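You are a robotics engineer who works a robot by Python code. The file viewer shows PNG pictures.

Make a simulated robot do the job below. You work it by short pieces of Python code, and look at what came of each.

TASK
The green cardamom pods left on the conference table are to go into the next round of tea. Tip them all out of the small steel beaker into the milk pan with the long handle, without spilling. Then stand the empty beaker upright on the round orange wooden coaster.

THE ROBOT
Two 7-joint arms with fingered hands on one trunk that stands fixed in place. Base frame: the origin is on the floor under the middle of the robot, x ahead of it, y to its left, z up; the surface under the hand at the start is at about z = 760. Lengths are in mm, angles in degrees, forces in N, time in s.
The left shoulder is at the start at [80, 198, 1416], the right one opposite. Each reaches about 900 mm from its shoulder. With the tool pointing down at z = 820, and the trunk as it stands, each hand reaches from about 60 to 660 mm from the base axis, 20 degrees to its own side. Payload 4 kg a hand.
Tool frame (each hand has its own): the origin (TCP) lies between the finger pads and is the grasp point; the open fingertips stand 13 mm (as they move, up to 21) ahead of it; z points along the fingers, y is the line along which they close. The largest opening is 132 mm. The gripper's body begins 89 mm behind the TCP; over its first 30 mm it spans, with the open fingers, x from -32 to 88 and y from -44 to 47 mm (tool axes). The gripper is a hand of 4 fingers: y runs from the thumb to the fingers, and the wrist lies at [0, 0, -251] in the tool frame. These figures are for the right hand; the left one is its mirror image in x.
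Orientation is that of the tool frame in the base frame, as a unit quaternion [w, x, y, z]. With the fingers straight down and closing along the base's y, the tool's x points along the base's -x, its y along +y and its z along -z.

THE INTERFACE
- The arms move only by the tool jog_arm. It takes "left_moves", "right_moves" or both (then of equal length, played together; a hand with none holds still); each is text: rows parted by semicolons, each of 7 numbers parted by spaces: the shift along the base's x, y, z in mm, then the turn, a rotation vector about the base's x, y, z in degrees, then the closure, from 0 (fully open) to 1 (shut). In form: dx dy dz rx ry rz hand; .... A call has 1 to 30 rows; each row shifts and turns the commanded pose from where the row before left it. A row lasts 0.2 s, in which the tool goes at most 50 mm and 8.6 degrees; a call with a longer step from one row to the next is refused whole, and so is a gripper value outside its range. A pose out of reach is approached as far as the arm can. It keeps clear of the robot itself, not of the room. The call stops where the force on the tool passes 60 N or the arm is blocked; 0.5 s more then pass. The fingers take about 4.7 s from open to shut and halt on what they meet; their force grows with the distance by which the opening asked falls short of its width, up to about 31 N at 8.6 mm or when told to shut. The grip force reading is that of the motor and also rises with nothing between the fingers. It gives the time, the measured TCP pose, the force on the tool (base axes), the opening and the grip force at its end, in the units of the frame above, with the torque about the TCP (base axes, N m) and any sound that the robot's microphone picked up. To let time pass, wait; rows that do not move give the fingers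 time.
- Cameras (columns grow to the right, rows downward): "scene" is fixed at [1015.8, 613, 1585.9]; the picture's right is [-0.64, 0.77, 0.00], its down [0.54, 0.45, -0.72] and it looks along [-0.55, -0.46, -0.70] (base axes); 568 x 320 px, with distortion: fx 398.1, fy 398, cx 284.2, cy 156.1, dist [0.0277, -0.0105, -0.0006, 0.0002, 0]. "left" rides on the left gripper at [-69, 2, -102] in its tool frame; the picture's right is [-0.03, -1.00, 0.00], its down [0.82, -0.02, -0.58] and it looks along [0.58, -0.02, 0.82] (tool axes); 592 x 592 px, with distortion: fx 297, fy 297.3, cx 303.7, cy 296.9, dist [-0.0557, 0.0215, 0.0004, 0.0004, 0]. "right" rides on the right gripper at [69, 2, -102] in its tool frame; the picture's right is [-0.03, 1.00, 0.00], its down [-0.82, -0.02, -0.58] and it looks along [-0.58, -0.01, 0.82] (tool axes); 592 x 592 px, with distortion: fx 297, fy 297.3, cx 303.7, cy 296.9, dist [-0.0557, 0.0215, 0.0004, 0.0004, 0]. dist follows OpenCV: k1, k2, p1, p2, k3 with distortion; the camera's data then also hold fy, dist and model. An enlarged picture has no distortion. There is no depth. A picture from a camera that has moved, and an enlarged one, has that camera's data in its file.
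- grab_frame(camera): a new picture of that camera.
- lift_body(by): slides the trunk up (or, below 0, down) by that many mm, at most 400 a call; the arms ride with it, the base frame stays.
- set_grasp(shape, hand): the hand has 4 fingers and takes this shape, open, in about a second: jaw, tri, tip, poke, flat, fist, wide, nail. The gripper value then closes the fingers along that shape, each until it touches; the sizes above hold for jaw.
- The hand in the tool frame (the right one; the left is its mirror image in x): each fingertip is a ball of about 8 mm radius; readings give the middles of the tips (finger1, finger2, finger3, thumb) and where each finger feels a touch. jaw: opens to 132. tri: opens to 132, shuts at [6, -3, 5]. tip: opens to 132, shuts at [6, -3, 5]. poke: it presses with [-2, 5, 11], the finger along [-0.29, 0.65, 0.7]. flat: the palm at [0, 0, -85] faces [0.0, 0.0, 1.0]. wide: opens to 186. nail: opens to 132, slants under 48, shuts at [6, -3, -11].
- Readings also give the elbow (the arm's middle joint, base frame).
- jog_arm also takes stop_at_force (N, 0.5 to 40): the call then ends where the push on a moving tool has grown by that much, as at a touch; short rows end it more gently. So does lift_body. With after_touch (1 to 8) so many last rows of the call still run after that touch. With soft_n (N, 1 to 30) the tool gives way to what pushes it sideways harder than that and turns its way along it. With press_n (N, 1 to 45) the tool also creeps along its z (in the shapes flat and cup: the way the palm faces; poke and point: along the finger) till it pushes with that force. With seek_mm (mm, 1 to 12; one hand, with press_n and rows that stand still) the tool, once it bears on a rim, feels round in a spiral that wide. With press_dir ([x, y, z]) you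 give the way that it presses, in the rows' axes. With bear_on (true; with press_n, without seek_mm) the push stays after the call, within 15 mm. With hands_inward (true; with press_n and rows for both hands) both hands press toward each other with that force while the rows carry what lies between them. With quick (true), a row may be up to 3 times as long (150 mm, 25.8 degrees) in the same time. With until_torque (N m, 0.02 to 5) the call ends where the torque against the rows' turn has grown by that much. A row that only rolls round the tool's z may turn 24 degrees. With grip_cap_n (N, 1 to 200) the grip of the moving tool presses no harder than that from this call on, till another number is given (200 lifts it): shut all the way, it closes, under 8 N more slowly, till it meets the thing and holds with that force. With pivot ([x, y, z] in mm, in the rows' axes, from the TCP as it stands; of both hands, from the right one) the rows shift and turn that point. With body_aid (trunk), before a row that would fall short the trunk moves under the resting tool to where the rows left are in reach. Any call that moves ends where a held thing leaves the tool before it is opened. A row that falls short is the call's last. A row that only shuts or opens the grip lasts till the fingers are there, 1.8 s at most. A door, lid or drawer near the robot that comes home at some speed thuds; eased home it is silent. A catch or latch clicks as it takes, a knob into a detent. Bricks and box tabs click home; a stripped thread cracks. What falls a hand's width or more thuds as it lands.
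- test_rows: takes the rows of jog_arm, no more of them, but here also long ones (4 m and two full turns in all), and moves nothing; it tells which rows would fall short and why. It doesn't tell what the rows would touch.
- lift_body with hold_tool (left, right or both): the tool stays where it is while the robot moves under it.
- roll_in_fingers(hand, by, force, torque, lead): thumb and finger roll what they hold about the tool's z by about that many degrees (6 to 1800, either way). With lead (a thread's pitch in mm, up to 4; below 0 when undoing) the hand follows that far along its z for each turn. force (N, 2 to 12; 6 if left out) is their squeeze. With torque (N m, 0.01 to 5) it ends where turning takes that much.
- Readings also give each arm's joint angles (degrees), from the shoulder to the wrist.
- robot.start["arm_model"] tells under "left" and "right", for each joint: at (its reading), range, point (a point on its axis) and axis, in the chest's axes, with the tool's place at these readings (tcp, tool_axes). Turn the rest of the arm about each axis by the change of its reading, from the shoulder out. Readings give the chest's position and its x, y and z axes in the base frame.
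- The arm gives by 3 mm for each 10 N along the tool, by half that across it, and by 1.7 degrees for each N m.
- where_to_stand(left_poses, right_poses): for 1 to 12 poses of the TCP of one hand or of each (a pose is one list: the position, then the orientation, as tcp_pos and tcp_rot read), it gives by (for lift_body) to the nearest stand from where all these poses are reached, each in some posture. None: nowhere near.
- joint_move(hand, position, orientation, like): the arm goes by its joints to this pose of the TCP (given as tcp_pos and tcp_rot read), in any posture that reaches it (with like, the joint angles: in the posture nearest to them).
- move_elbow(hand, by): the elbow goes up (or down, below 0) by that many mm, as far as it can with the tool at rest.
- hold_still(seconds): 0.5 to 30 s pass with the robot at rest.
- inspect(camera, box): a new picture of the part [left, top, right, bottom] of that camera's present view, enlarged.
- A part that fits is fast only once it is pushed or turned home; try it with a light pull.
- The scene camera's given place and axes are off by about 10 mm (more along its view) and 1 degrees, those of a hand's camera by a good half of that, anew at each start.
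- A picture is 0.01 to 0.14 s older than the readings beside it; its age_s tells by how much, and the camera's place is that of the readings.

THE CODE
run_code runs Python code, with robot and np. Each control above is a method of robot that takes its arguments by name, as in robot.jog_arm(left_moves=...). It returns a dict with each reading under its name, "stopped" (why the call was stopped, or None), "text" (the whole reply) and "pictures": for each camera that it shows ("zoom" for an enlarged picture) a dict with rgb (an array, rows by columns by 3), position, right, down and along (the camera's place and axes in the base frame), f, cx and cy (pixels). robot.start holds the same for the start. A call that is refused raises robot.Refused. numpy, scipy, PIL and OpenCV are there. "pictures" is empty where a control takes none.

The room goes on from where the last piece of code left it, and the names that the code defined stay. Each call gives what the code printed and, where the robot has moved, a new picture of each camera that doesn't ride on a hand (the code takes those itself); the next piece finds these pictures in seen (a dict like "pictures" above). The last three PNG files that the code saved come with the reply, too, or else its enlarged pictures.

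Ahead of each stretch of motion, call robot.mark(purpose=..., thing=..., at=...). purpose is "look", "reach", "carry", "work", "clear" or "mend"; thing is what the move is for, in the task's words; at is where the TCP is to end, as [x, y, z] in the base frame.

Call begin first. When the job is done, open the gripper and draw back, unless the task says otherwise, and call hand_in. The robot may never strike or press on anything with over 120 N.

Request:
begin()

```text
The code runs in /workdir/runs/start0.
time_s: 0.0
left_tcp_pos: [317.9, 223.0, 1068.7]
left_tcp_rot: [-0.001, 0.0, 1.0, 0.001]
left_force: [0.5, -0.3, 0.8]
left_torque: [0.02, 0.0, 0.03]
left_opening: 131.9
left_grip_force: 0.2
left_shape: jaw
left_fingertips: [[-17.5, 73.6, 4.9], [18.0, 74.0, 4.7], [18.1, -74.3, 4.2], [-17.8, -74.6, 4.2]]
left_joint angles: [6.0, -66.7, 91.9, 92.1, 71.2, -160.7, 155.2]
left_elbow: [28.0, 190.6, 1212.2]
right_tcp_pos: [645.6, -62.6, 1127.7]
right_tcp_rot: [0.0, 0.0, 1.0, 0.0]
right_force: [-0.1, -0.1, -0.6]
right_torque: [0.01, 0.02, 0.01]
right_opening: 131.9
right_grip_force: 0.0
right_shape: jaw
right_fingertips: [[18.5, 74.5, 5.2], [-17.9, 73.0, 4.5], [-17.8, -73.8, 5.2], [17.5, -73.3, 5.0]]
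right_joint angles: [-13.4, 47.9, 18.1, 52.1, 105.7, 164.0, 29.2]
right_elbow: [364.6, -131.2, 1269.3]
trunk travel left (down, up): [-826.0, 14.0]
chest position: [3.1, 0.1, 1416.3]
chest axes: [[1.0, 0.0, -0.0021], [0.0, 1.0, -0.0005], [0.0021, 0.0005, 1.0]]
at 0 s; pictures: scene
```

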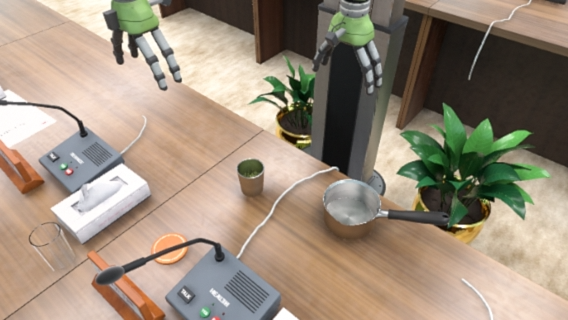

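```python
import pickle
from PIL import Image
print(robot.start.keys())
print(robot.start['arm_model'])
def save(p,name,scale=1):
    im=Image.fromarray(np.asarray(p['rgb']).astype(np.uint8))
    if scale!=1: im=im.resize((int(im.width*scale),int(im.height*scale)),Image.LANCZOS)
    im.save(name)
s=robot.grab_frame(camera='scene')['pictures']['scene']
print({k:v for k,v in s.items() if k!='rgb'})
save(s,'s.png',2.5)
l0=robot.grab_frame(camera='left')['pictures']['left'];save(l0,'l.png',1.5)
r0=robot.grab_frame(camera='right')['pictures']['right'];save(r0,'r.png',1.5)
print({k:v for k,v in l0.items() if k!='rgb'})
print({k:v for k,v in r0.items() if k!='rgb'})
```

```text
dict_keys(['stopped', 'text', 'time_s', 'left_tcp_pos', 'left_tcp_rot', 'left_force', 'left_torque', 'left_opening', 'left_grip_force', 'left_shape', 'left_fingertips', 'left_joint angles', 'left_elbow', 'right_tcp_pos', 'right_tcp_rot', 'right_force', 'right_torque', 'right_opening', 'right_grip_force', 'right_shape', 'right_fingertips', 'right_joint angles', 'right_elbow', 'trunk travel left (down, up)', 'chest position', 'chest axes', 'pictures', 'arm_model'])
{'left': {'at': [5.99, -66.74, 91.88, 92.14, 71.2, -160.67, 155.21], 'range': [[-107.0, 107.0], [-66.0, 124.0], [-26.0, 95.0], [2.0, 147.0], [-164.0, 164.0], [-164.0, 164.0], [-172.0, 172.0]], 'point': [[76.8, 196.8, 100.4], [77.0, 196.9, 0.4], [-76.3, 180.8, -66.2], [27.4, 191.7, -202.7], [130.1, 202.5, -189.8], [313.3, 221.7, -94.3], [313.5, 221.7, -164.3]], 'axis': [[-0.0021, -0.0005, 1.0], [0.1044, -0.9945, -0.0003], [0.1044, -0.9945, -0.0003], [0.1044, -0.9945, -0.0003], [-0.8829, -0.0925, -0.4603], [-0.7877, -0.3633, 0.4975], [-0.0032, -0.0005, 1.0]], 'slides': [False, False, False, False, False, False, False], 'tcp': [314.1, 221.8, -345.6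], 'tool_axes': [[-1.0, 0.0, -0.0032], [0.0, 1.0, 0.0005], [0.0032, 0.0005, -1.0]]}, 'right': {'at': [-13.44, 47.91, 18.14, 52.13, 105.71, 163.99, 29.16], 'range': [[-107.0, 107.0], [-66.0, 124.0], [-26.0, 95.0], [2.0, 147.0], [-164.0, 164.0], [-164.0, 164.0], [-172.0, 172.0]], 'point': [[76.8, -198.3, 100.3], [77.0, -198.2, 0.2], [198.5, -169.2, -112.1], [362.0, -130.1, -147.0], [462.3, -106.1, -132.4], [639.9, -63.6, -34.0], [640.2, -63.6, -104.0]], 'axis': [[0.0021, 0.0005, -1.0], [0.2325, -0.9726, 0.0], [0.2325, -0.9726, 0.0], [0.2325, -0.9726, 0.0], [0.8563, 0.2047, 0.4741], [0.7582, 0.4222, -0.4968], [0.0039, 0.001, -1.0]], 'slides': [False, False, False, False, False, False, False], 'tcp': [640.9, -63.4, -285.4], 'tool_axes': [[-1.0, 0.0002, -0.0039], [0.0003, 1.0, 0.001], [0.0039, 0.001, -1.0]]}}
{'position': array([1015.8,  613. , 1585.9]), 'right': array([-0.6415,  0.7671,  0.    ]), 'down': array([ 0.5351,  0.4474, -0.7166]), 'along': array([-0.5497, -0.4597, -0.6975]), 'f': 398.1, 'cx': 284.2, 'cy': 156.1, 'fy': 398.0, 'dist': array([ 0.0277, -0.0105, -0.0006,  0.0002,  0.    ]), 'model': 'radial', 'age_s': 0.081}
{'position': array([ 386.9,  224.9, 1169.8]), 'right': array([ 2.670e-02, -9.997e-01,  3.000e-04]), 'down': array([-0.8158, -0.0216,  0.5779]), 'along': array([-0.5777, -0.0157, -0.816 ]), 'f': 297.0, 'cx': 303.7, 'cy': 296.9, 'fy': 297.3, 'dist': array([-0.0557,  0.0215,  0.0004,  0.0004,  0.    ]), 'model': 'radial', 'age_s': 0.03}
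{'position': array([ 577.9,  -60.4, 1229.2]), 'right': array([ 2.530e-02,  9.997e-01, -6.000e-04]), 'down': array([ 0.8166, -0.0203,  0.5768]), 'along': array([ 0.5766, -0.0151, -0.8169]), 'f': 297.0, 'cx': 303.7, 'cy': 296.9, 'fy': 297.3, 'dist': array([-0.0557,  0.0215,  0.0004,  0.0004,  0.    ]), 'model': 'radial', 'age_s': 0.038}
at 0 s; pictures: s.png, l.png, r.png
```

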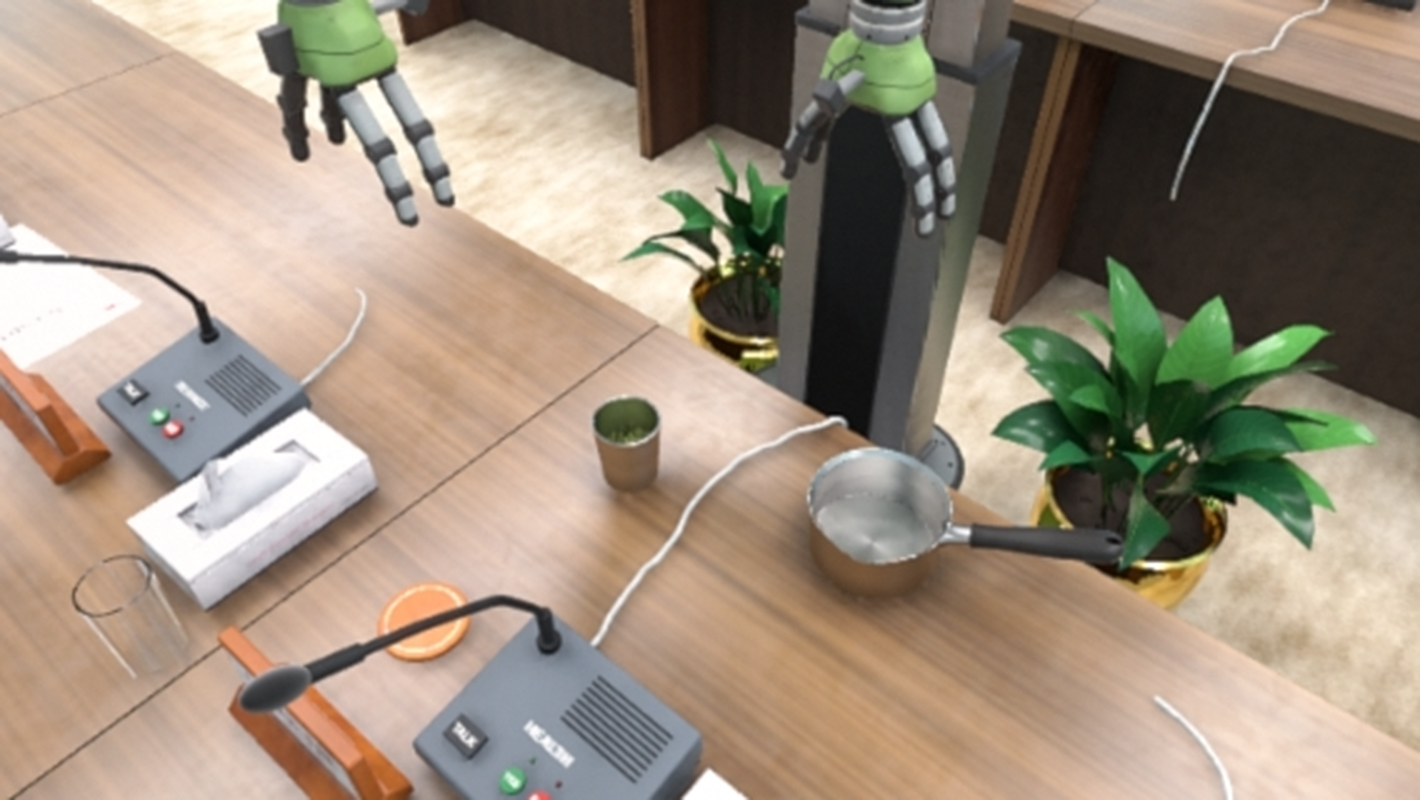

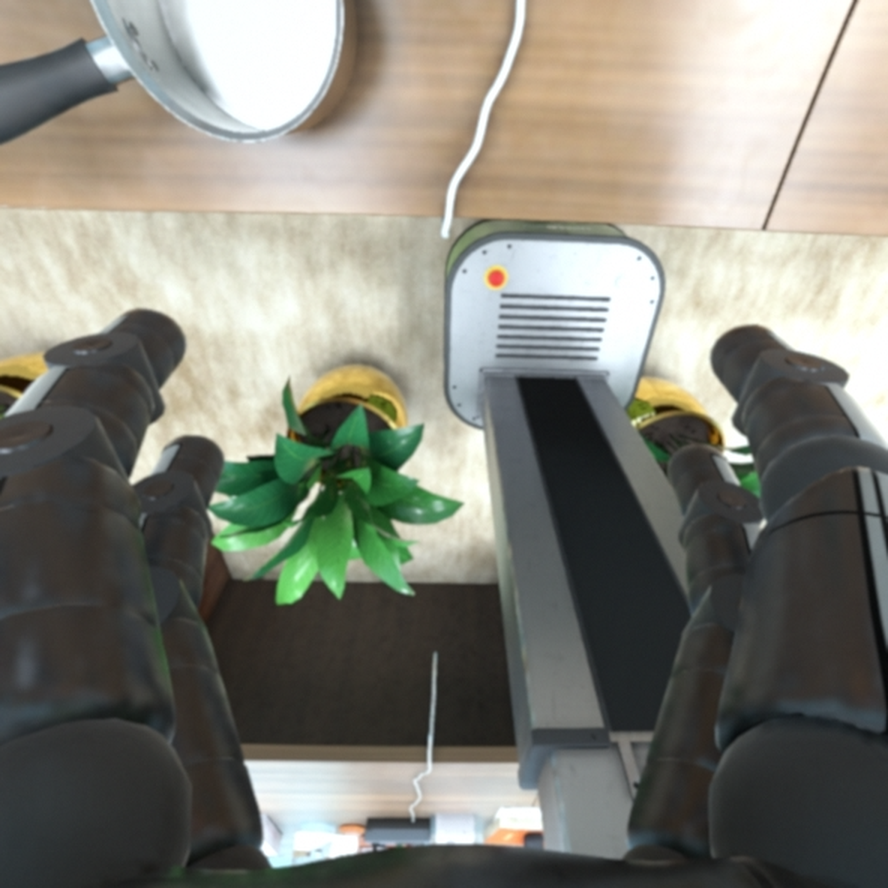

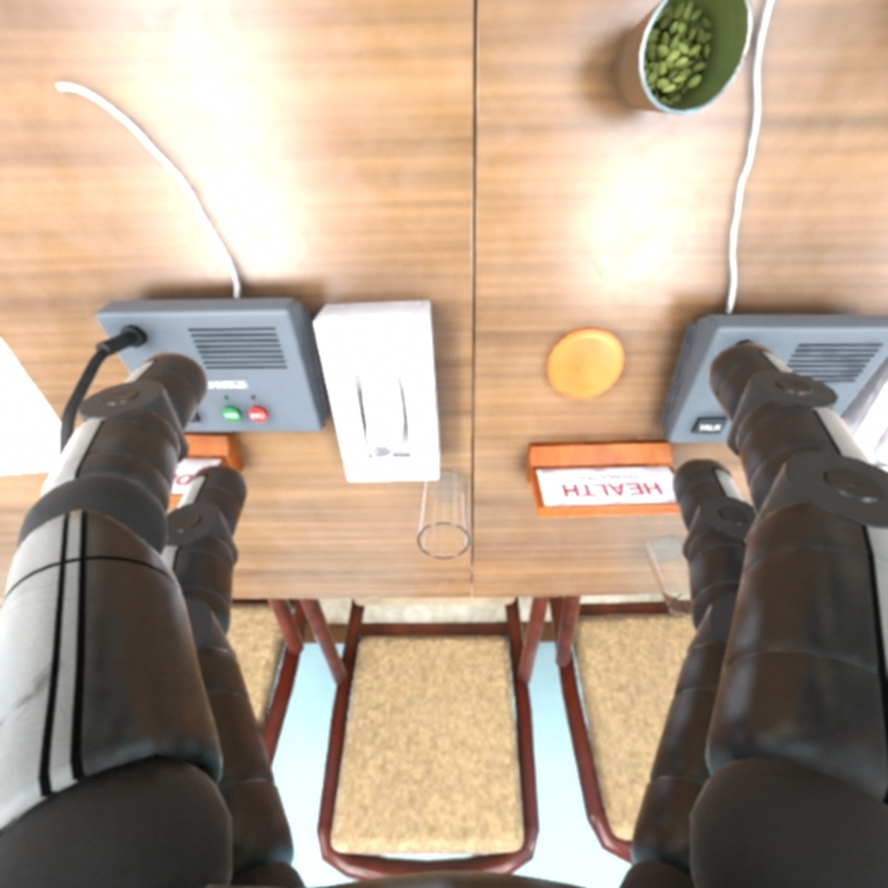

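```python
import cv2
def ray(p,u,v):
    if p.get('dist') is not None and np.any(p.get('dist')):
        K=np.array([[p['f'],0,p['cx']],[0,p.get('fy',p['f']),p['cy']],[0,0,1]])
        x,y=cv2.undistortPoints(np.array([[[u,v]]],float),K,np.array(p['dist']))[0,0]
    else:
        x=(u-p['cx'])/p['f'];y=(v-p['cy'])/p.get('fy',p['f'])
    d=np.array(p['along'])+x*np.array(p['right'])+y*np.array(p['down'])
    return np.array(p['position']),d/np.linalg.norm(d)
def onz(p,u,v,z):
    o,d=ray(p,u,v);return o+d*(z-o[2])/d[2]
def proj(p,P):
    P=np.atleast_2d(P)-np.array(p['position'])
    c=np.stack([P@p['right'],P@p['down'],P@p['along']],1)
    x=c[:,0]/c[:,2];y=c[:,1]/c[:,2]
    if p.get('dist') is not None:
        k1,k2,p1,p2,k3=p['dist'];r2=x*x+y*y;k=1+k1*r2+k2*r2**2+k3*r2**3
        x,y=x*k+2*p1*x*y+p2*(r2+2*x*x),y*k+p1*(r2+2*y*y)+2*p2*x*y
    return np.stack([p['cx']+p['f']*x,p['cy']+p.get('fy',p['f'])*y],1)
def tri(*rays):
    A=np.zeros((3,3));b=np.zeros(3)
    for o,d in rays:
        M=np.eye(3)-np.outer(d,d);A+=M;b+=M@o
    P=np.linalg.solve(A,b)
    return P,[np.linalg.norm(np.cross(P-o,d)) for o,d in rays]
np.set_printoptions(precision=1,suppress=True)
zb=robot.inspect(camera='scene',box=[220,145,280,205])['pictures']['zoom'];save(zb,'zb.png')
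zp=robot.inspect(camera='scene',box=[310,160,460,250])['pictures']['zoom'];save(zp,'zp.png')
zrb=robot.inspect(camera='right',box=[400,0,520,100])['pictures']['zoom'];save(zrb,'zrb.png')
for z in (zb,zp,zrb): print(z['rgb'].shape,{k:v for k,v in z.items() if k!='rgb'})
```

```text
(319, 568, 3) {'position': array([1015.8,  613. , 1585.9]), 'right': array([-0.6,  0.8,  0. ]), 'down': array([ 0.5,  0.4, -0.7]), 'along': array([-0.5, -0.5, -0.7]), 'f': 2116.7, 'cx': 465.5, 'cy': 59.0, 'age_s': 0.081}
(319, 568, 3) {'position': array([1015.8,  613. , 1585.9]), 'right': array([-0.6,  0.8,  0. ]), 'down': array([ 0.5,  0.4, -0.7]), 'along': array([-0.5, -0.5, -0.7]), 'f': 1411.8, 'cx': -71.8, 'cy': -13.8, 'age_s': 0.081}
(592, 592, 3) {'position': array([ 577.9,  -60.4, 1229.2]), 'right': array([ 0.,  1., -0.]), 'down': array([ 0.8, -0. ,  0.6]), 'along': array([ 0.6, -0. , -0.8]), 'f': 1400.0, 'cx': -465.5, 'cy': 1497.6, 'age_s': 0.038}
at 0 s; pictures: zb.png, zp.png, zrb.png
```

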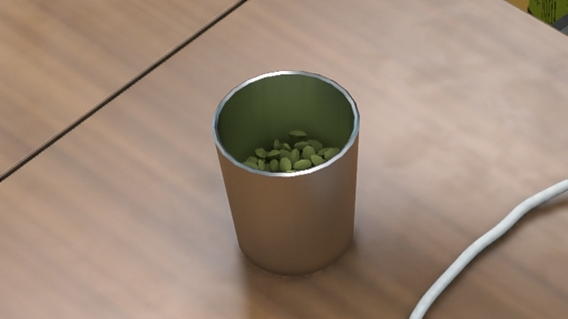

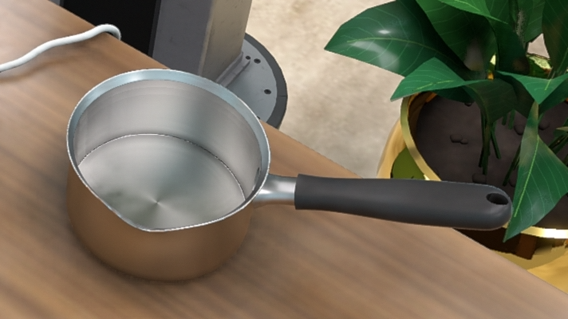

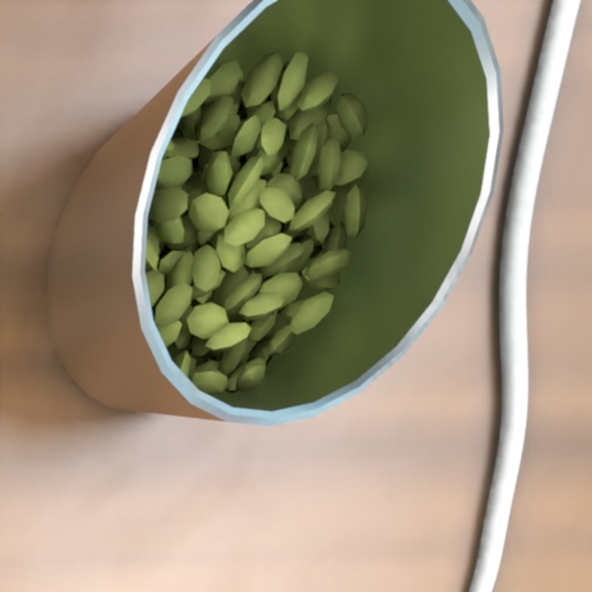

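```python
zc=robot.inspect(camera='scene',box=[90,215,240,300])['pictures']['zoom'];save(zc,'zc.png',2)
zrc=robot.inspect(camera='right',box=[340,190,480,330])['pictures']['zoom'];save(zrc,'zrc.png')
zlp=robot.inspect(camera='left',box=[50,0,250,130])['pictures']['zoom'];save(zlp,'zlp.png',1.5)
for z in (zc,zrc,zlp): print(z['rgb'].shape,z['f'],z['cx'],z['cy'])
```

```text
(319, 568, 3) 1496.7 729.6 -220.4
(592, 592, 3) 1221.2 -149.6 451.6
(592, 592, 3) 841.9 747.1 900.9
at 0 s; pictures: zc.png, zrc.png, zlp.png
```

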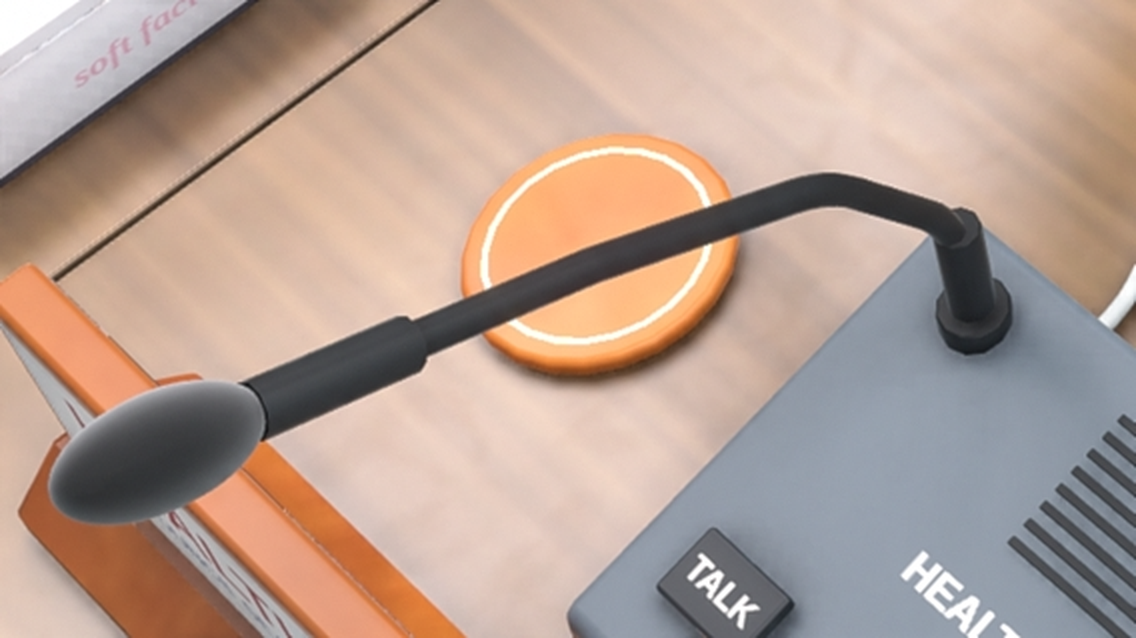

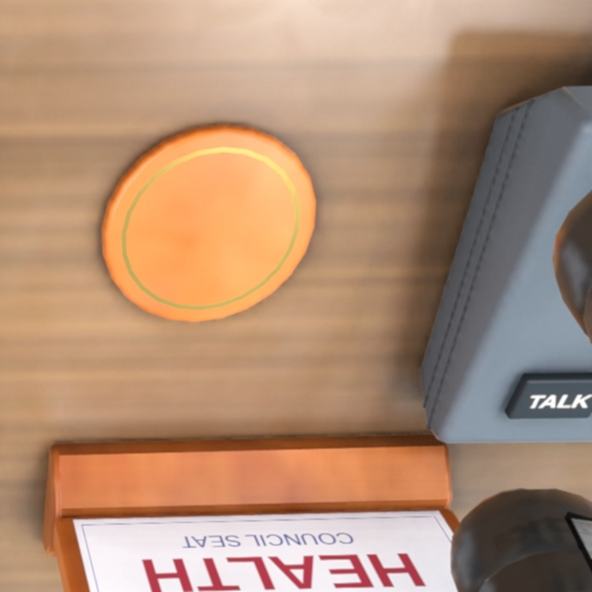

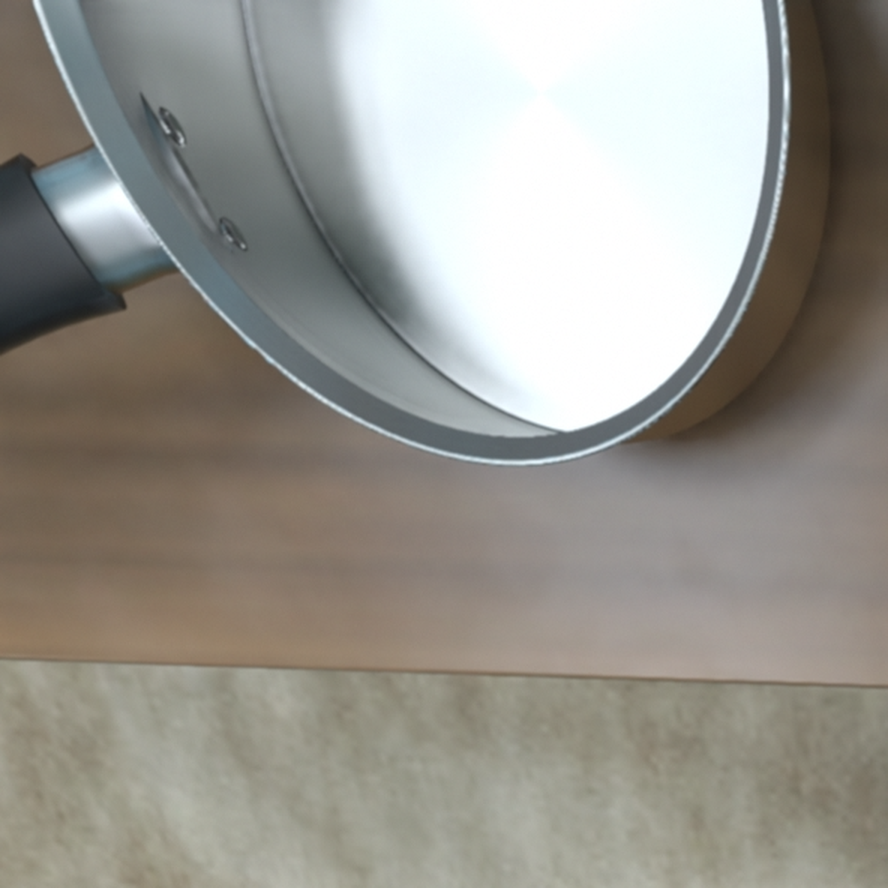

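```python
from scipy.optimize import least_squares
def circ(p,pts,z):
    P=np.array([onz(p,u,v,z)[:2] for u,v in pts])
    f=lambda q:np.linalg.norm(P-q[:2],axis=1)-q[2]
    r=least_squares(f,[*P.mean(0),40]);return r.x,np.abs(r.fun).max()
b_s=[(213,126),(360,121),(286,71),(286,177),(233,89),(335,83),(236,163),(345,153)]
b_r=[(133,250),(150,150),(190,70),(248,5),(470,0),(502,90),(495,190),(460,280),(400,360),(320,415),(270,425),(210,412),(160,370),(140,320)]
for z in (820,830,840,850,860,870):print('beaker',z,circ(zb,b_s,z),circ(zrb,b_r,z))
for z in (750,760,770):print('bottom',z,circ(zb,[(290,276),(240,248),(354,236),(320,270),(262,267)],z),circ(zrb,[(48,290),(60,225),(100,150),(60,360),(100,405)],z))
p_s=[(66,140),(80,98),(110,77),(150,69),(200,77),(250,107),(270,152),(262,187),(225,217),(80,177)]
p_l=np.array([(35,0),(95,150),(180,275),(300,390),(420,450),(520,467),(620,445),(720,360),(775,230),(790,100)])/1.5
for z in (820,830,840,850,860,870):print('pan',z,circ(zp,p_s,z),circ(zlp,p_l,z))
print('pan floor',tri(ray(zp,158,203),ray(zlp,540/1.5,95/1.5)))
c_s=np.array([(483,270),(510,197),(560,162),(620,149),(680,168),(710,210),(690,285),(640,328),(580,342),(520,327)])/2
c_r=[(124,240),(140,192),(180,158),(225,149),(270,163),(298,215),(280,262),(240,297),(195,308),(150,292)]
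for z in (750,760,770,780):print('coaster',z,circ(zc,c_s,z),circ(zrc,c_r,z))
print(circ(zrc,[(102,240),(130,168),(225,124),(290,145),(316,210),(290,278),(195,321),(130,298)],765))
```

```text
beaker 820 (array([505.1,  68.4,  36.9]), np.float64(0.5980943079150265)) (array([528.3, 109.4,  38.2]), np.float64(0.45438930547185663))
beaker 830 (array([511.8,  75.6,  36.4]), np.float64(0.5902852681452728)) (array([529.5, 105.2,  37.2]), np.float64(0.44328497240194054))
beaker 840 (array([518.4,  82.7,  35.9]), np.float64(0.5824762286638361)) (array([530.7, 101.1,  36.3]), np.float64(0.4321806392336782))
beaker 850 (array([525.1,  89.8,  35.4]), np.float64(0.5746671891993884)) (array([531.9,  96.9,  35.4]), np.float64(0.42107630595851475))
beaker 860 (array([531.8,  96.9,  35. ]), np.float64(0.5668581494500842)) (array([533.1,  92.8,  34.4]), np.float64(0.40997197278149855))
beaker 870 (array([538.4, 104. ,  34.5]), np.float64(0.5590491097144437)) (array([534.4,  88.7,  33.5]), np.float64(0.3988676395368529))
bottom 750 (array([512. ,  76.3,  30.8]), np.float64(0.727235127451273)) (array([529.9, 105.4,  31.7]), np.float64(0.1474758646435319))
bottom 760 (array([518.1,  82.7,  30.4]), np.float64(0.7185351020171815)) (array([530.9, 102. ,  31. ]), np.float64(0.14439832141555797))
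bottom 770 (array([524.1,  89.1,  30. ]), np.float64(0.709835076334631)) (array([531.9,  98.5,  30.4]), np.float64(0.14132077842783275))
pan 820 (array([425.5, 337.1,  70.6]), np.float64(1.0531829982721206)) (array([453.8, 364.1,  72.7]), np.float64(0.548028329247316))
pan 830 (array([433.2, 340.7,  69.6]), np.float64(1.0394320764137746)) (array([451.9, 360.1,  70.7]), np.float64(0.5323614249321338))
pan 840 (array([440.9, 344.3,  68.7]), np.float64(1.0256811569732065)) (array([450. , 356.1,  68.6]), np.float64(0.5166945195578307))
pan 850 (array([448.6, 347.9,  67.8]), np.float64(1.0119302367663465)) (array([448.1, 352.1,  66.5]), np.float64(0.5010276144362678))
pan 860 (array([456.4, 351.5,  66.9]), np.float64(0.9981793165373603)) (array([446.1, 348.2,  64.4]), np.float64(0.4853607088002221))
pan 870 (array([464.1, 355.1,  66. ]), np.float64(0.9844283964741862)) (array([444.2, 344.2,  62.3]), np.float64(0.4696938046472283))
pan floor (array([448.9, 351.2, 787.4]), [np.float64(1.9055248516481191), np.float64(1.9055248516481929)])
coaster 750 (array([780.1,  51.7,  36.4]), np.float64(0.6411032430912158)) (array([805. ,  86.6,  36.5]), np.float64(0.5714583350952651))
coaster 760 (array([783. ,  58.4,  35.9]), np.float64(0.6334336262274576)) (array([800.2,  83.6,  35.7]), np.float64(0.5595330773612375))
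coaster 770 (array([785.8,  65.1,  35.5]), np.float64(0.6257640100206388)) (array([795.5,  80.5,  35. ]), np.float64(0.5476078198202927))
coaster 780 (array([788.6,  71.9,  35.1]), np.float64(0.6180943919611721)) (array([790.7,  77.4,  34.2]), np.float64(0.5356825620915657))
(array([796.2,  81.6,  43.8]), np.float64(0.8264928166305765))
at 0 s; pictures: none, as the robot has not moved
```

```python
from scipy.spatial.transform import Rotation as Rot
def q2R(q): return Rot.from_quat([q[1],q[2],q[3],q[0]]).as_matrix()
def R2q(R):
    q=Rot.from_matrix(R).as_quat();return [float(q[3]),float(q[0]),float(q[1]),float(q[2])]
st=robot.start
tips={h:np.array(st[h+'_tcp_pos'])+np.array(st[h+'_fingertips'])@q2R(st[h+'_tcp_rot']).T for h in ('left','right')}
zhl=robot.inspect(camera='scene',box=[295,0,405,100])['pictures']['zoom']
zhr=robot.inspect(camera='scene',box=[90,0,200,100])['pictures']['zoom']
def overlay(p,P,name,scale=2,r=3):
    im=cv2.resize(np.asarray(p['rgb']).astype(np.uint8),None,fx=scale,fy=scale,interpolation=cv2.INTER_CUBIC)
    for u,v in proj(p,P):
        if abs(u)<1e4 and abs(v)<1e4: cv2.circle(im,(int(round((u+.5)*scale-.5)),int(round((v+.5)*scale-.5))),r,(255,0,0),-1)
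    Image.fromarray(im).save(name)
overlay(zhl,tips['left'],'a.png',2.5);overlay(zhr,tips['right'],'b.png',2.5)
print(proj(zhl,tips['left'])*2.5,proj(zhr,tips['right'])*2.5)
overlay(l0,tips['left'],'c.png',1.5)
print(proj(l0,tips['left'])*1.5,proj(r0,tips['right'])*1.5)
```

```text
[[884.  770.3]
 [950.8 713.2]
 [523.3 531.8]
 [452.3 581.3]] [[988.2 675.9]
 [868.9 735.3]
 [527.  533.9]
 [638.4 481.1]]
[[178.5 366.8]
 [214.3 472.6]
 [691.3 483.1]
 [736.2 379.8]] [[736.2 358.3]
 [693.3 469.3]
 [220.4 476.7]
 [179.3 374.9]]
at 0 s; pictures: a.png, b.png, c.png
```

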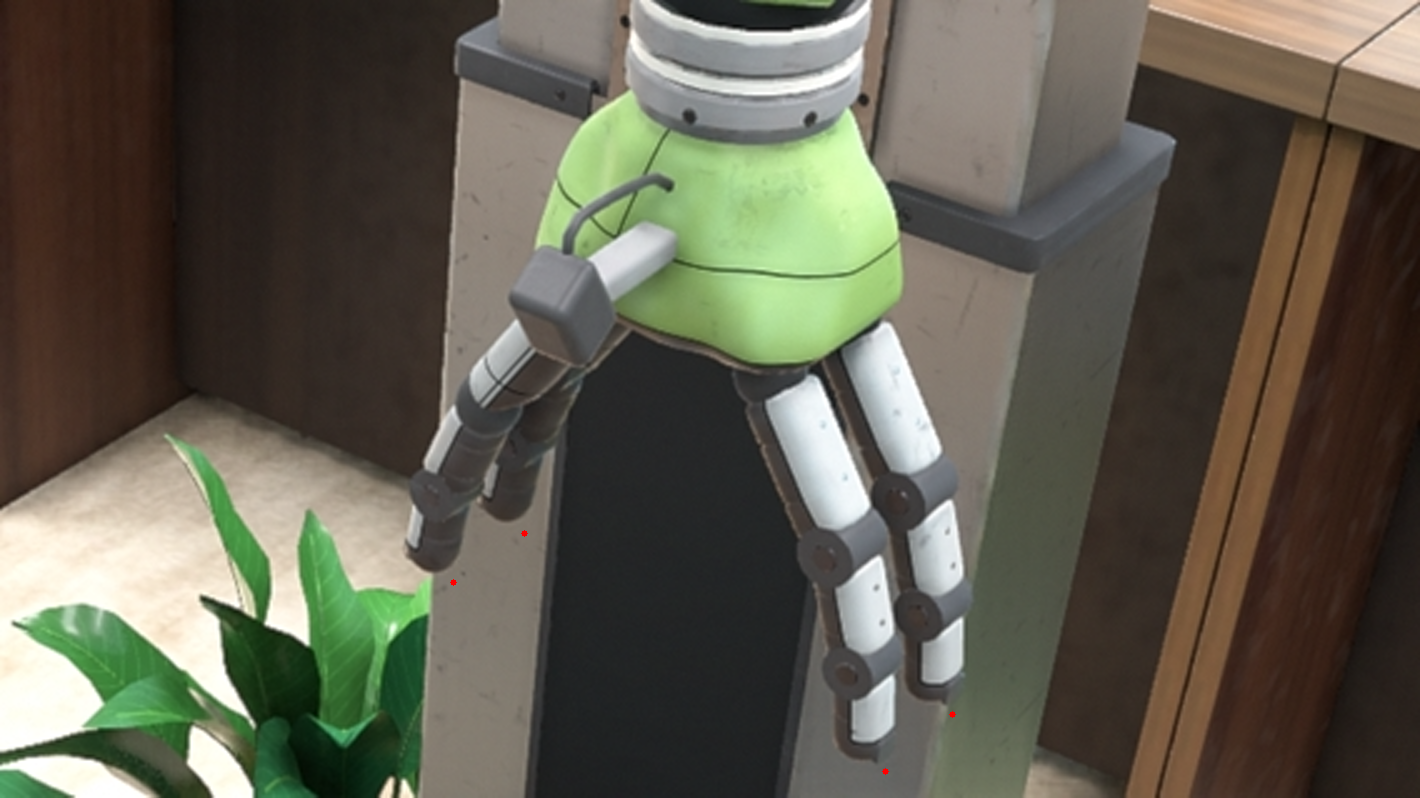

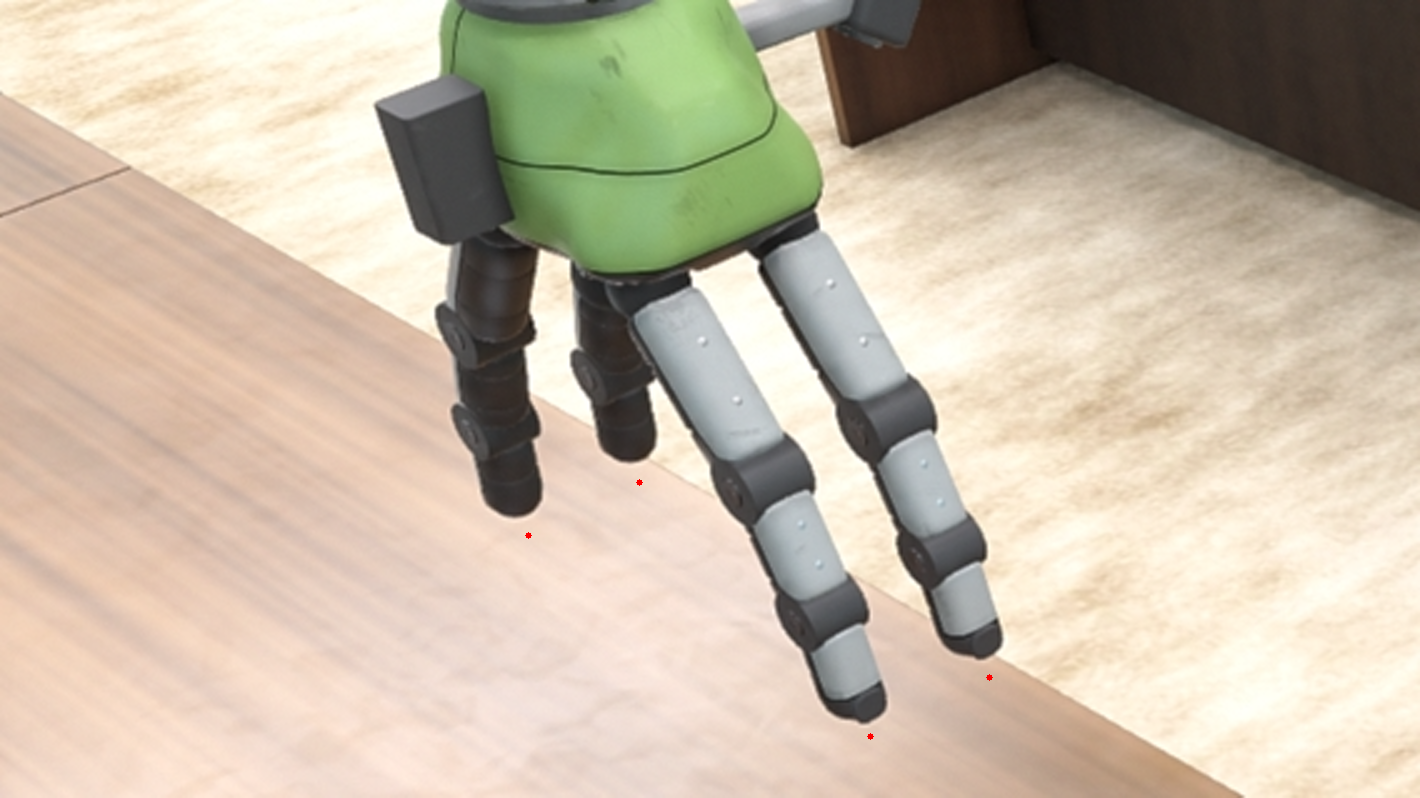

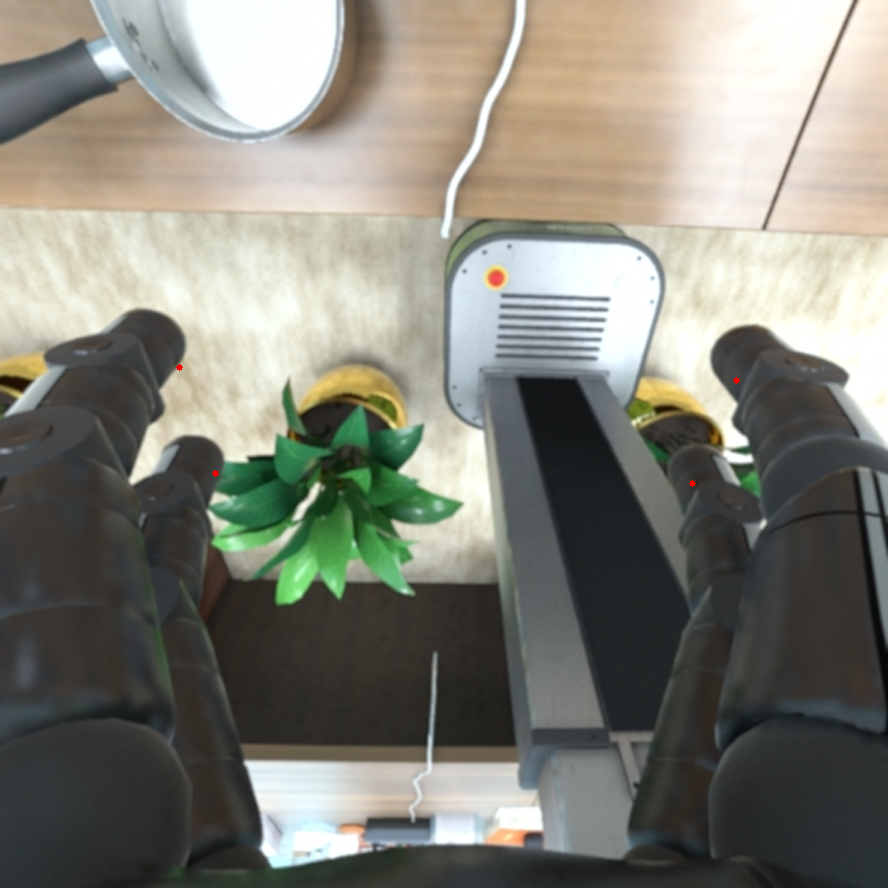

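```python
def corr(p,c):
    q=dict(p);Rc=np.stack([p['right'],p['down'],p['along']],1)
    Rn=Rc@Rot.from_rotvec(np.radians(c[3:])).as_matrix()
    q['position']=np.array(p['position'])+Rc@c[:3];q['right'],q['down'],q['along']=Rn.T
    return q
un=lambda a,k:(np.array(a,float)+.5)/k-.5
fix=[(0,zhl,un([(865,733),(934,677),(506,495),(433,544)],2.5),tips['left']),
     (0,zhr,un([(969,627),(851,689),(512,487),(627,434)],2.5),tips['right']),
     (1,l0,un([(150,345),(195,463),(696,473),(746,360)],1.5),tips['left']),
     (2,r0,un([(745,376),(702,488),(217,495),(171,388)],1.5),tips['right'])]
ties=[[(0,zp,(158,203)),(1,zlp,un((540,95),1.5))],
      [(0,s,un((159,415),2.5)),(2,r0,un((231,413),1.5))],
      [(0,s,un((173,429),2.5)),(2,r0,un((258,414),1.5))],
      [(0,s,un((359,290),2.5)),(2,r0,un((58,87),1.5))],
      [(0,zc,un((725,590),2)),(2,r0,un((710,427),1.5))]]
def res(x):
    C=x[:18].reshape(3,6);zt=x[18];bk=x[19:23];rb=x[23];pn=x[24:28];co=x[28:32]
    r=list(C[0]/[10,10,15,1,1,1])+list(C[1]/[5,5,7,.6,.6,.6])+list(C[2]/[5,5,7,.6,.6,.6])+[(zt-760)/10]
    for i,p,uv,P in fix:
        q=corr(p,C[i])
        for (u,v),X in zip(uv,P):
            o,d=ray(q,u,v);r+=list(np.cross(X-o,d)/1.0)
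    for t in ties:
        rs=[ray(corr(p,C[i]),*uv) for i,p,uv in t];n=np.cross(rs[0][1],rs[1][1]);r.append((rs[0][0]-rs[1][0])@n/np.linalg.norm(n)/2)
    r+=list((onz(corr(s,C[0]),*un((659,324),2.5),zt)-onz(corr(l0,C[1]),*un((764,229),1.5),zt))[:2]/2.5)
    def cc(i,p,pts,cx,cy,z,rad,sg=.7):
        q=corr(p,C[i]);return [(np.linalg.norm(onz(q,u,v,z)[:2]-[cx,cy])-rad)/sg for u,v in pts]
    r+=cc(0,zb,b_s,*bk)+cc(2,zrb,b_r,*bk)
    r+=cc(0,zb,[(290,276),(240,248),(354,236),(320,270),(262,267)],bk[0],bk[1],zt,rb)+cc(2,zrb,[(48,290),(60,225),(100,150),(60,360),(100,405)],bk[0],bk[1],zt,rb)
    r+=cc(0,zp,p_s,*pn)+cc(1,zlp,p_l,*pn)+cc(0,zc,c_s,*co)+cc(2,zrc,c_r,*co)
    r.append((co[2]-zt-7)/3)
    return np.array(r)
x0=np.r_[np.zeros(18),760,530,100,840,36,30,450,355,840,68,798,82,768,35]
sol=least_squares(res,x0);x=sol.x;C=x[:18].reshape(3,6)
sd=np.sqrt(np.diag(np.linalg.inv(sol.jac.T@sol.jac)))
np.set_printoptions(precision=2,suppress=True)
print(C,x[18:],sd[18:],sol.cost,np.abs(sol.fun).max())
```

```text
[[ 6.    9.65 -2.39 -0.14 -0.01 -0.28]
 [ 1.11  3.49  7.35 -0.09  0.39  0.05]
 [-0.17 -4.24  2.7   0.31 -0.05 -0.03]] [760.2  527.16  99.   839.42  35.81  30.07 442.31 354.54 831.14  68.98
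 790.69  79.55 764.99  35.1 ] [1.97 0.91 1.01 1.53 0.17 0.45 1.31 0.9  1.61 0.26 0.99 1.42 2.23 0.18] 18.40202393271537 1.513225599934864
at 0 s; pictures: none, as the robot has not moved
```

```python
S=corr(s,C[0]);L0=corr(l0,C[1]);R0c=corr(r0,C[2]);ZC=corr(zc,C[0]);ZRC=corr(zrc,C[2]);ZP=corr(zp,C[0]);ZLP=corr(zlp,C[1])
print('console foot',onz(ZRC,497,117,760),onz(ZRC,422,375,760))
print('console top corner',tri(ray(ZC,960/2,208/2),ray(ZRC,592,125)))
print('mic base',tri(ray(ZC,973/2,320/2),ray(R0c,746/1.5,350/1.5)))
print('nameplate',onz(ZRC,50,445,765),onz(ZRC,440,437,765))
print('tissue',tri(ray(S,368/2.5,455/2.5),ray(R0c,430/1.5,305/1.5)))
print('handle start',tri(ray(ZP,296,190),ray(ZLP,70/1.5,235/1.5)))
for z in (830,850,870):print('handle end',onz(ZP,512,205,z))
print('edge',onz(L0,10,139,760),onz(L0,580,156,760))
print('cable',[onz(S,u/2.5,v/2.5,763) for u,v in [(595,645),(640,575),(680,530),(700,490),(760,450),(835,420)]])
AM=st['arm_model'];chest0=np.array(st['chest position']);CA=np.array(st['chest axes']).T
def fk(q,h='left',dz=0,allp=False):
    m=AM[h];R=np.eye(3);t=np.zeros(3);pts=[]
    for i in range(7):
        a=np.array(m['axis'][i]);a/=np.linalg.norm(a);p=np.array(m['point'][i])
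        pts.append(R@p+t)
        th=np.radians(q[i]-m['at'][i]);K=np.array([[0,-a[2],a[1]],[a[2],0,-a[0]],[-a[1],a[0],0]])
        Ri=np.eye(3)+np.sin(th)*K+(1-np.cos(th))*K@K
        t=t+R@(p-Ri@p);R=R@Ri
    P=R@np.array(m['tcp'])+t;Rt=R@np.array(m['tool_axes']).T
    o=chest0+[0,0,dz]
    if allp:return np.array(pts+[P])@CA.T+o
    return CA@P+o,CA@Rt
print(fk(st['left_joint angles']),fk(st['left_joint angles'],allp=True))
zz=robot.inspect(camera='scene',box=[270,0,450,100])['pictures']['zoom']
for q6 in (-160,-120,-90,-60,0):
    P,R=fk([0,0,0,0,0,q6,0]);print(q6,R[:,2])
print(fk([0,0,0,0,0,0,0],allp=True))
```

```text
console foot [747.5  185.99 760.  ] [864.8  185.24 760.  ]
console top corner (array([728.98, 187.92, 819.13]), [np.float64(0.3673265926098747), np.float64(0.3673265926098068)])
mic base (array([751.88, 219.3 , 819.47]), [np.float64(0.6131326202242559), np.float64(0.6131326202245586)])
nameplate [895.15  21.84 765.  ] [895.03 198.75 765.  ]
tissue (array([710.91, -92.  , 803.89]), [np.float64(5.053409453022896), np.float64(5.053409453022749)])
handle start (array([410.5 , 438.76, 818.7 ]), [np.float64(0.4452065042932715), np.float64(0.44520650429341857)])
handle end [338.93 555.91 830.  ]
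handle end [357.03 557.7  850.  ]
handle end [375.14 559.49 870.  ]
edge [323.09 584.87 760.  ] [ 324.52 -138.5   760.  ]
cable [array([705.88, 223.05, 763.  ]), array([621.75, 201.63, 763.  ]), array([554.62, 195.07, 763.  ]), array([500.87, 176.12, 763.  ]), array([414.27, 189.46, 763.  ]), array([322.65, 226.23, 763.  ])]
(array([ 316.66,  221.9 , 1070.03]), array([[-1.,  0.,  0.],
       [ 0.,  1.,  0.],
       [-0.,  0., -1.]])) [[  80.11  196.95 1516.44]
 [  80.1   197.   1416.44]
 [ -73.29  180.84 1350.06]
 [  30.26  191.71 1213.45]
 [ 132.98  202.53 1226.16]
 [ 316.35  221.81 1321.33]
 [ 316.41  221.81 1251.33]
 [ 316.66  221.9  1070.03]]
-160 [-0.3   0.84  0.45]
-120 [-0.75  0.65  0.12]
-90 [-0.87  0.43 -0.25]
-60 [-0.75  0.22 -0.63]
0 [ 0.  0. -1.]
[[  80.11  196.95 1516.44]
 [  80.11  197.   1416.44]
 [  80.06  196.98 1248.52]
 [ 116.11  196.96 1080.58]
 [  80.03  196.98  982.96]
 [  80.05  196.99  775.47]
 [  80.08  196.96  705.47]
 [  80.1   196.96  524.17]]
at 0 s; pictures: 013_zoom.png
```

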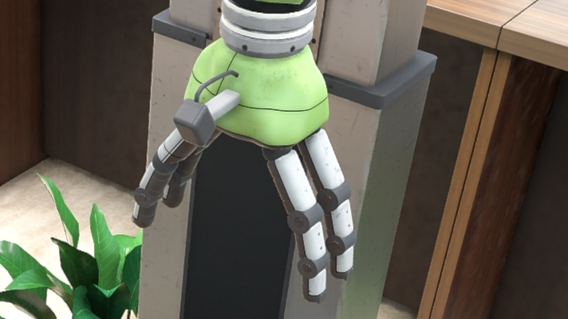

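```python
def Rtool(psi,th):
    p,t=np.radians([psi,th]);z=np.array([np.cos(t)*np.cos(p),np.cos(t)*np.sin(p),-np.sin(t)]);y=np.array([-np.sin(p),np.cos(p),0])
    return np.stack([np.cross(y,z),y,z],1)
Rz=lambda a:Rot.from_euler('z',a,degrees=True).as_matrix()
rng=np.array(AM['left']['range'])
def ik(P,R,q0,dz=0,h='left',w=0.02):
    def f(q):
        p,r=fk(q,h,dz);return np.r_[(p-P),np.degrees(Rot.from_matrix(r@R.T).as_rotvec())*4,w*(q-q0)]
    q0=np.clip(np.array(q0,float),rng[:,0]+.01,rng[:,1]-.01)
    r=least_squares(f,q0,bounds=(rng[:,0],rng[:,1]),max_nfev=60);return r.x,np.linalg.norm(r.fun[:6])
BK=np.array([527.2,99,760]);PAN=np.array([442.3,354.5,831]);CO=np.array([790.7,79.5,767])
HB=79.4;RT=35.8;RB=30.5;HG=42
def pourpose(lip,pdir,tilt,phi,th):
    # beaker frame: x = pour direction
    B=Rz(pdir)@Rot.from_euler('y',tilt,degrees=True).as_matrix()
    R=B@Rtool(-phi,th);P=np.array(lip)-B@np.array([RT,0,HB-HG]);return P,R,B
np.set_printoptions(precision=0,suppress=True,linewidth=200)
for dz in (-150,-250):
  th=18
  qg,e=ik(BK+[0,0,HG],Rtool(-12,th),[-12,-20,50,40,-15,40,70],dz);print('dz',dz,'grasp',qg,round(e,1))
  q,e=ik(CO+[0,0,HG],Rtool(-8,th),qg,dz);print('place',q,round(e,1))
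  for phi in (50,70,90):
    for pdir in (60,80,100,120):
      q=qg;out=[]
      p=np.array([np.cos(np.radians(pdir)),np.sin(np.radians(pdir)),0])
      for tilt in (0,30,60,90,110,130):
        P,R,B=pourpose(PAN-20*p+[0,0,30],pdir,tilt,phi,th);q,e=ik(P,R,q,dz);out.append(round(e))
      print(phi,pdir,out,q,'wrist',P-251*R[:,2])
```

```text
dz -150 grasp [-13. -48.  55.  68. -10.  -4. 102.] 0.1
place [-10.  24.  12.  40. -26.  -5. 119.] 0.1
50 60 [0, 0, 0, 0, 0, 30] [  53.   -9.   82.    2.  123. -147.  172.] wrist [350. 561. 980.]
50 80 [4, 0, 0, 0, 0, 0] [  57.  -28.   94.   11.  117. -130.  172.] wrist [285. 517. 980.]
50 100 [48, 30, 0, 0, 0, 0] [  58.  -49.   85.   50.  108. -106.  172.] wrist [239. 453. 980.]
50 120 [97, 93, 62, 23, 1, 0] [ 53. -59.  70.  78.  94. -76. 170.] wrist [218. 378. 980.]
70 60 [0, 13, 59, 96, 129, 128] [  54.   58.  -26.    2. -164.  160.  172.] wrist [291. 541. 925.]
70 80 [0, 0, 0, 0, 0, 0] [  61.  -30.   55.   60.  127. -120.  170.] wrist [236. 478. 925.]
70 100 [1, 0, 0, 0, 0, 0] [ 58. -16.  -4. 114. 112. -89. 166.] wrist [206. 400. 925.]
70 120 [43, 43, 26, 0, 0, 0] [ 44. -47.  33. 100. 102. -47. 144.] wrist [205. 317. 925.]
90 60 [0, 0, 0, 38, 65, 75] [  56.   57.  -26.    2. -164.  164.  172.] wrist [252. 503. 863.]
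90 80 [0, 0, 35, 81, 107, 103] [  57.   51.  -26.    2. -149.  160.  172.] wrist [213. 429. 863.]
90 100 [0, 0, 0, 0, 0, 0] [ 51. -37.  27.  89. 130. -70. 126.] wrist [201. 346. 863.]
90 120 [0, 4, 0, 13, 23, 34] [  9. -25. -12. 119.  34.  25. 172.] wrist [219. 264. 863.]
dz -250 grasp [-13. -66.  78.  73.   1. -15.  97.] 0.0
place [-10.   7.  48.  34.  -2. -19. 102.] 0.0
50 60 [0, 0, 0, 9, 50, 75] [  53.  -14.   95.    2.  127. -143.  172.] wrist [350. 561. 980.]
50 80 [0, 0, 0, 0, 31, 60] [  56.  -33.   95.   25.  124. -127.  172.] wrist [285. 517. 980.]
50 100 [24, 27, 12, 10, 18, 36] [  58.  -62.   95.   59.  110. -102.  172.] wrist [239. 453. 980.]
50 120 [72, 92, 74, 51, 40, 32] [ 53. -66.  81.  82.  98. -78. 172.] wrist [218. 378. 980.]
70 60 [0, 0, 0, 0, 5, 33] [  57.  -20.   95.    2.  140. -143.  172.] wrist [291. 541. 925.]
70 80 [0, 0, 0, 0, 0, 4] [  61.  -50.   95.   43.  128. -119.  172.] wrist [236. 478. 925.]
70 100 [0, 0, 0, 0, 0, 0] [ 58. -53.  64.  89. 111. -90. 171.] wrist [206. 400. 925.]
70 120 [18, 34, 29, 8, 0, 0] [ 44. -58.  48. 110.  87. -49. 166.] wrist [205. 317. 925.]
90 60 [0, 0, 0, 0, 0, 0] [  61.  -35.   93.   18.  149. -136.  168.] wrist [252. 503. 863.]
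90 80 [0, 0, 0, 0, 0, 0] [  60.  -56.   85.   54.  135. -104.  152.] wrist [213. 429. 863.]
90 100 [0, 0, 0, 0, 0, 0] [ 51. -60.  60.  87. 124. -66. 135.] wrist [201. 346. 863.]
90 120 [0, 0, 0, 0, 0, 0] [ 26. -32.  -1. 130. 122. -13. 105.] wrist [219. 264. 863.]
at 0 s; pictures: none, as the robot has not moved
```

```python
import time
# zero-configuration model for analytic IK
def frames(q):
    m=AM['left'];R=np.eye(3);ax=[]
    for i in range(7):
        a=np.array(m['axis'][i]);a/=np.linalg.norm(a);ax.append(CA@R@a)
        R=R@Rot.from_rotvec(a*np.radians(q[i]-m['at'][i])).as_matrix()
    return np.array(ax)
AX=frames(np.zeros(7));P0=fk(np.zeros(7),allp=True);Rz0=fk(np.zeros(7))[1]
np.set_printoptions(precision=3);print(AX,Rz0)
def rv(a,t):
    K=np.array([[0,-a[2],a[1]],[a[2],0,-a[0]],[-a[1],a[0],0]]);return np.eye(3)+np.sin(t)*K+(1-np.cos(t))*K@K
def sang(a,u,v):
    u=u-a*(a@u);v=v-a*(a@v);return np.arctan2(a@np.cross(u,v),u@v)
l1=167.9;v2=(P0[3]-P0[2]);l2=np.linalg.norm(v2);o2=np.arctan2(v2[0],-v2[2]);v3=P0[5]-P0[3];l3=np.linalg.norm(v3);o3=np.arctan2(v3[0],-v3[2])
def aik(P,R,dz,fas=np.arange(20,135,4)):
    W=P-251.3*R[:,2]-(P0[1]+[0,0,dz]);j1=np.arctan2(W[1],W[0]);r=np.hypot(W[0],W[1]);d=-W[2];out=[]
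    for fa in np.radians(fas):
        ex,ed=r-l3*np.sin(fa+o3),d-l3*np.cos(fa+o3);c=(ex*ex+ed*ed-l1*l1-l2*l2)/(2*l1*l2)
        if abs(c)>1:continue
        b=np.arccos(c);j2=np.arctan2(ex,ed)-np.arctan2(l2*np.sin(b),l1+l2*np.cos(b));j3=b-o2;j4=fa-j2-j3
        M=(rv(AX[0],j1)@rv(AX[1],fa)).T@R@Rz0.T
        t=M@AX[6];cb=t@AX[4];ca=AX[4]@AX[5];cc=AX[5]@AX[6]
        c6=(cb-ca*cc)/np.sqrt((1-ca*ca)*(1-cc*cc))
        if c6<-1:continue
        for sg in (-1,1):
            j6=sg*np.arccos(min(c6,1));R6=rv(AX[5],j6);j5=sang(AX[4],R6@AX[6],t);N=(rv(AX[4],j5)@R6).T@M
            j7=sang(AX[6],np.array([1.,0,0]),N[:,0]);q=np.degrees([j1,j2,j3,j4,j5,j6,j7])
            out.append((np.minimum(q-rng[:,0],rng[:,1]-q).min(),q))
    return out
def best(P,R,dz,sg=None):
    o=[a for a in aik(P,R,dz) if sg is None or a[1][5]*sg>0]
    return max(o,key=lambda a:a[0]) if o else (-99,np.zeros(7))
np.set_printoptions(precision=0)
for dz in (0,-100,-150,-200):
  for th in (15,22):
    print('dz',dz,th)
    for nm,P,R in (('pre',BK+[-80,17,HG+25],Rtool(-12,th)),('grasp',BK+[0,0,HG],Rtool(-12,th)),('place',CO+[0,0,HG],Rtool(-9,th))):
        m,q=best(P,R,dz);print('  ',nm,round(m),q)
```

```text
[[ 0.     0.     1.   ]
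 [ 0.    -1.    -0.   ]
 [ 0.    -1.    -0.   ]
 [ 0.    -1.    -0.   ]
 [-0.     0.     1.   ]
 [ 0.    -0.866  0.5  ]
 [-0.    -0.     1.   ]] [[-0.  1.  0.]
 [ 1.  0.  0.]
 [ 0.  0. -1.]]
dz 0 15
   pre 31 [-13. -35.  27.  60.  -4.  27.  81.]
   grasp 36 [-13. -12.  10.  54.  -5.  27.  82.]
   place -99 [0. 0. 0. 0. 0. 0. 0.]
dz 0 22
   pre 33 [-13. -33.  18.  76.   5.   9.  81.]
   grasp 45 [-13. -21.  27.  50.  -0.  14.  84.]
   place -99 [0. 0. 0. 0. 0. 0. 0.]
dz -100 15
   pre 26 [-13. -40.  16.  97.  21.   4.  68.]
   grasp 39 [-13. -27.  19.  80.  13.   4.  75.]
   place -99 [0. 0. 0. 0. 0. 0. 0.]
dz -100 22
   pre 20 [-13. -46.  26.  96.  -5.  -9. 100.]
   grasp 34 [-13. -32.  29.  79.  -3.  -9.  97.]
   place 24 [-10.  35.   3.  26.   6.   5.  82.]
dz -150 15
   pre 21 [-13. -45.  18. 107. -12.  -6. 105.]
   grasp 32 [-13. -34.  26.  87.  -7.  -6. 100.]
   place 32 [-10.  23.  15.  34.  10.   4.  79.]
dz -150 22
   pre 20 [-13. -32.  -6. 125.   3. -23.  99.]
   grasp 36 [-13. -25.  10. 103.   4. -23.  98.]
   place 31 [-10.  26.   5.  49.   1. -14.  96.]
dz -200 15
   pre 18 [-13. -48.  21. 115.  -2. -15.  99.]
   grasp 29 [-13. -24.   3. 112.   2. -20.  98.]
   place 45 [-10.  17.  19.  48.  -1. -10.  96.]
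dz -200 22
   pre 19 [-13. -40.   8. 128.   6. -32. 101.]
   grasp 35 [-13. -31.  19. 107.   7. -32. 100.]
   place 46 [-10.  17.  23.  48.   4. -23.  98.]
at 0 s; pictures: none, as the robot has not moved
```

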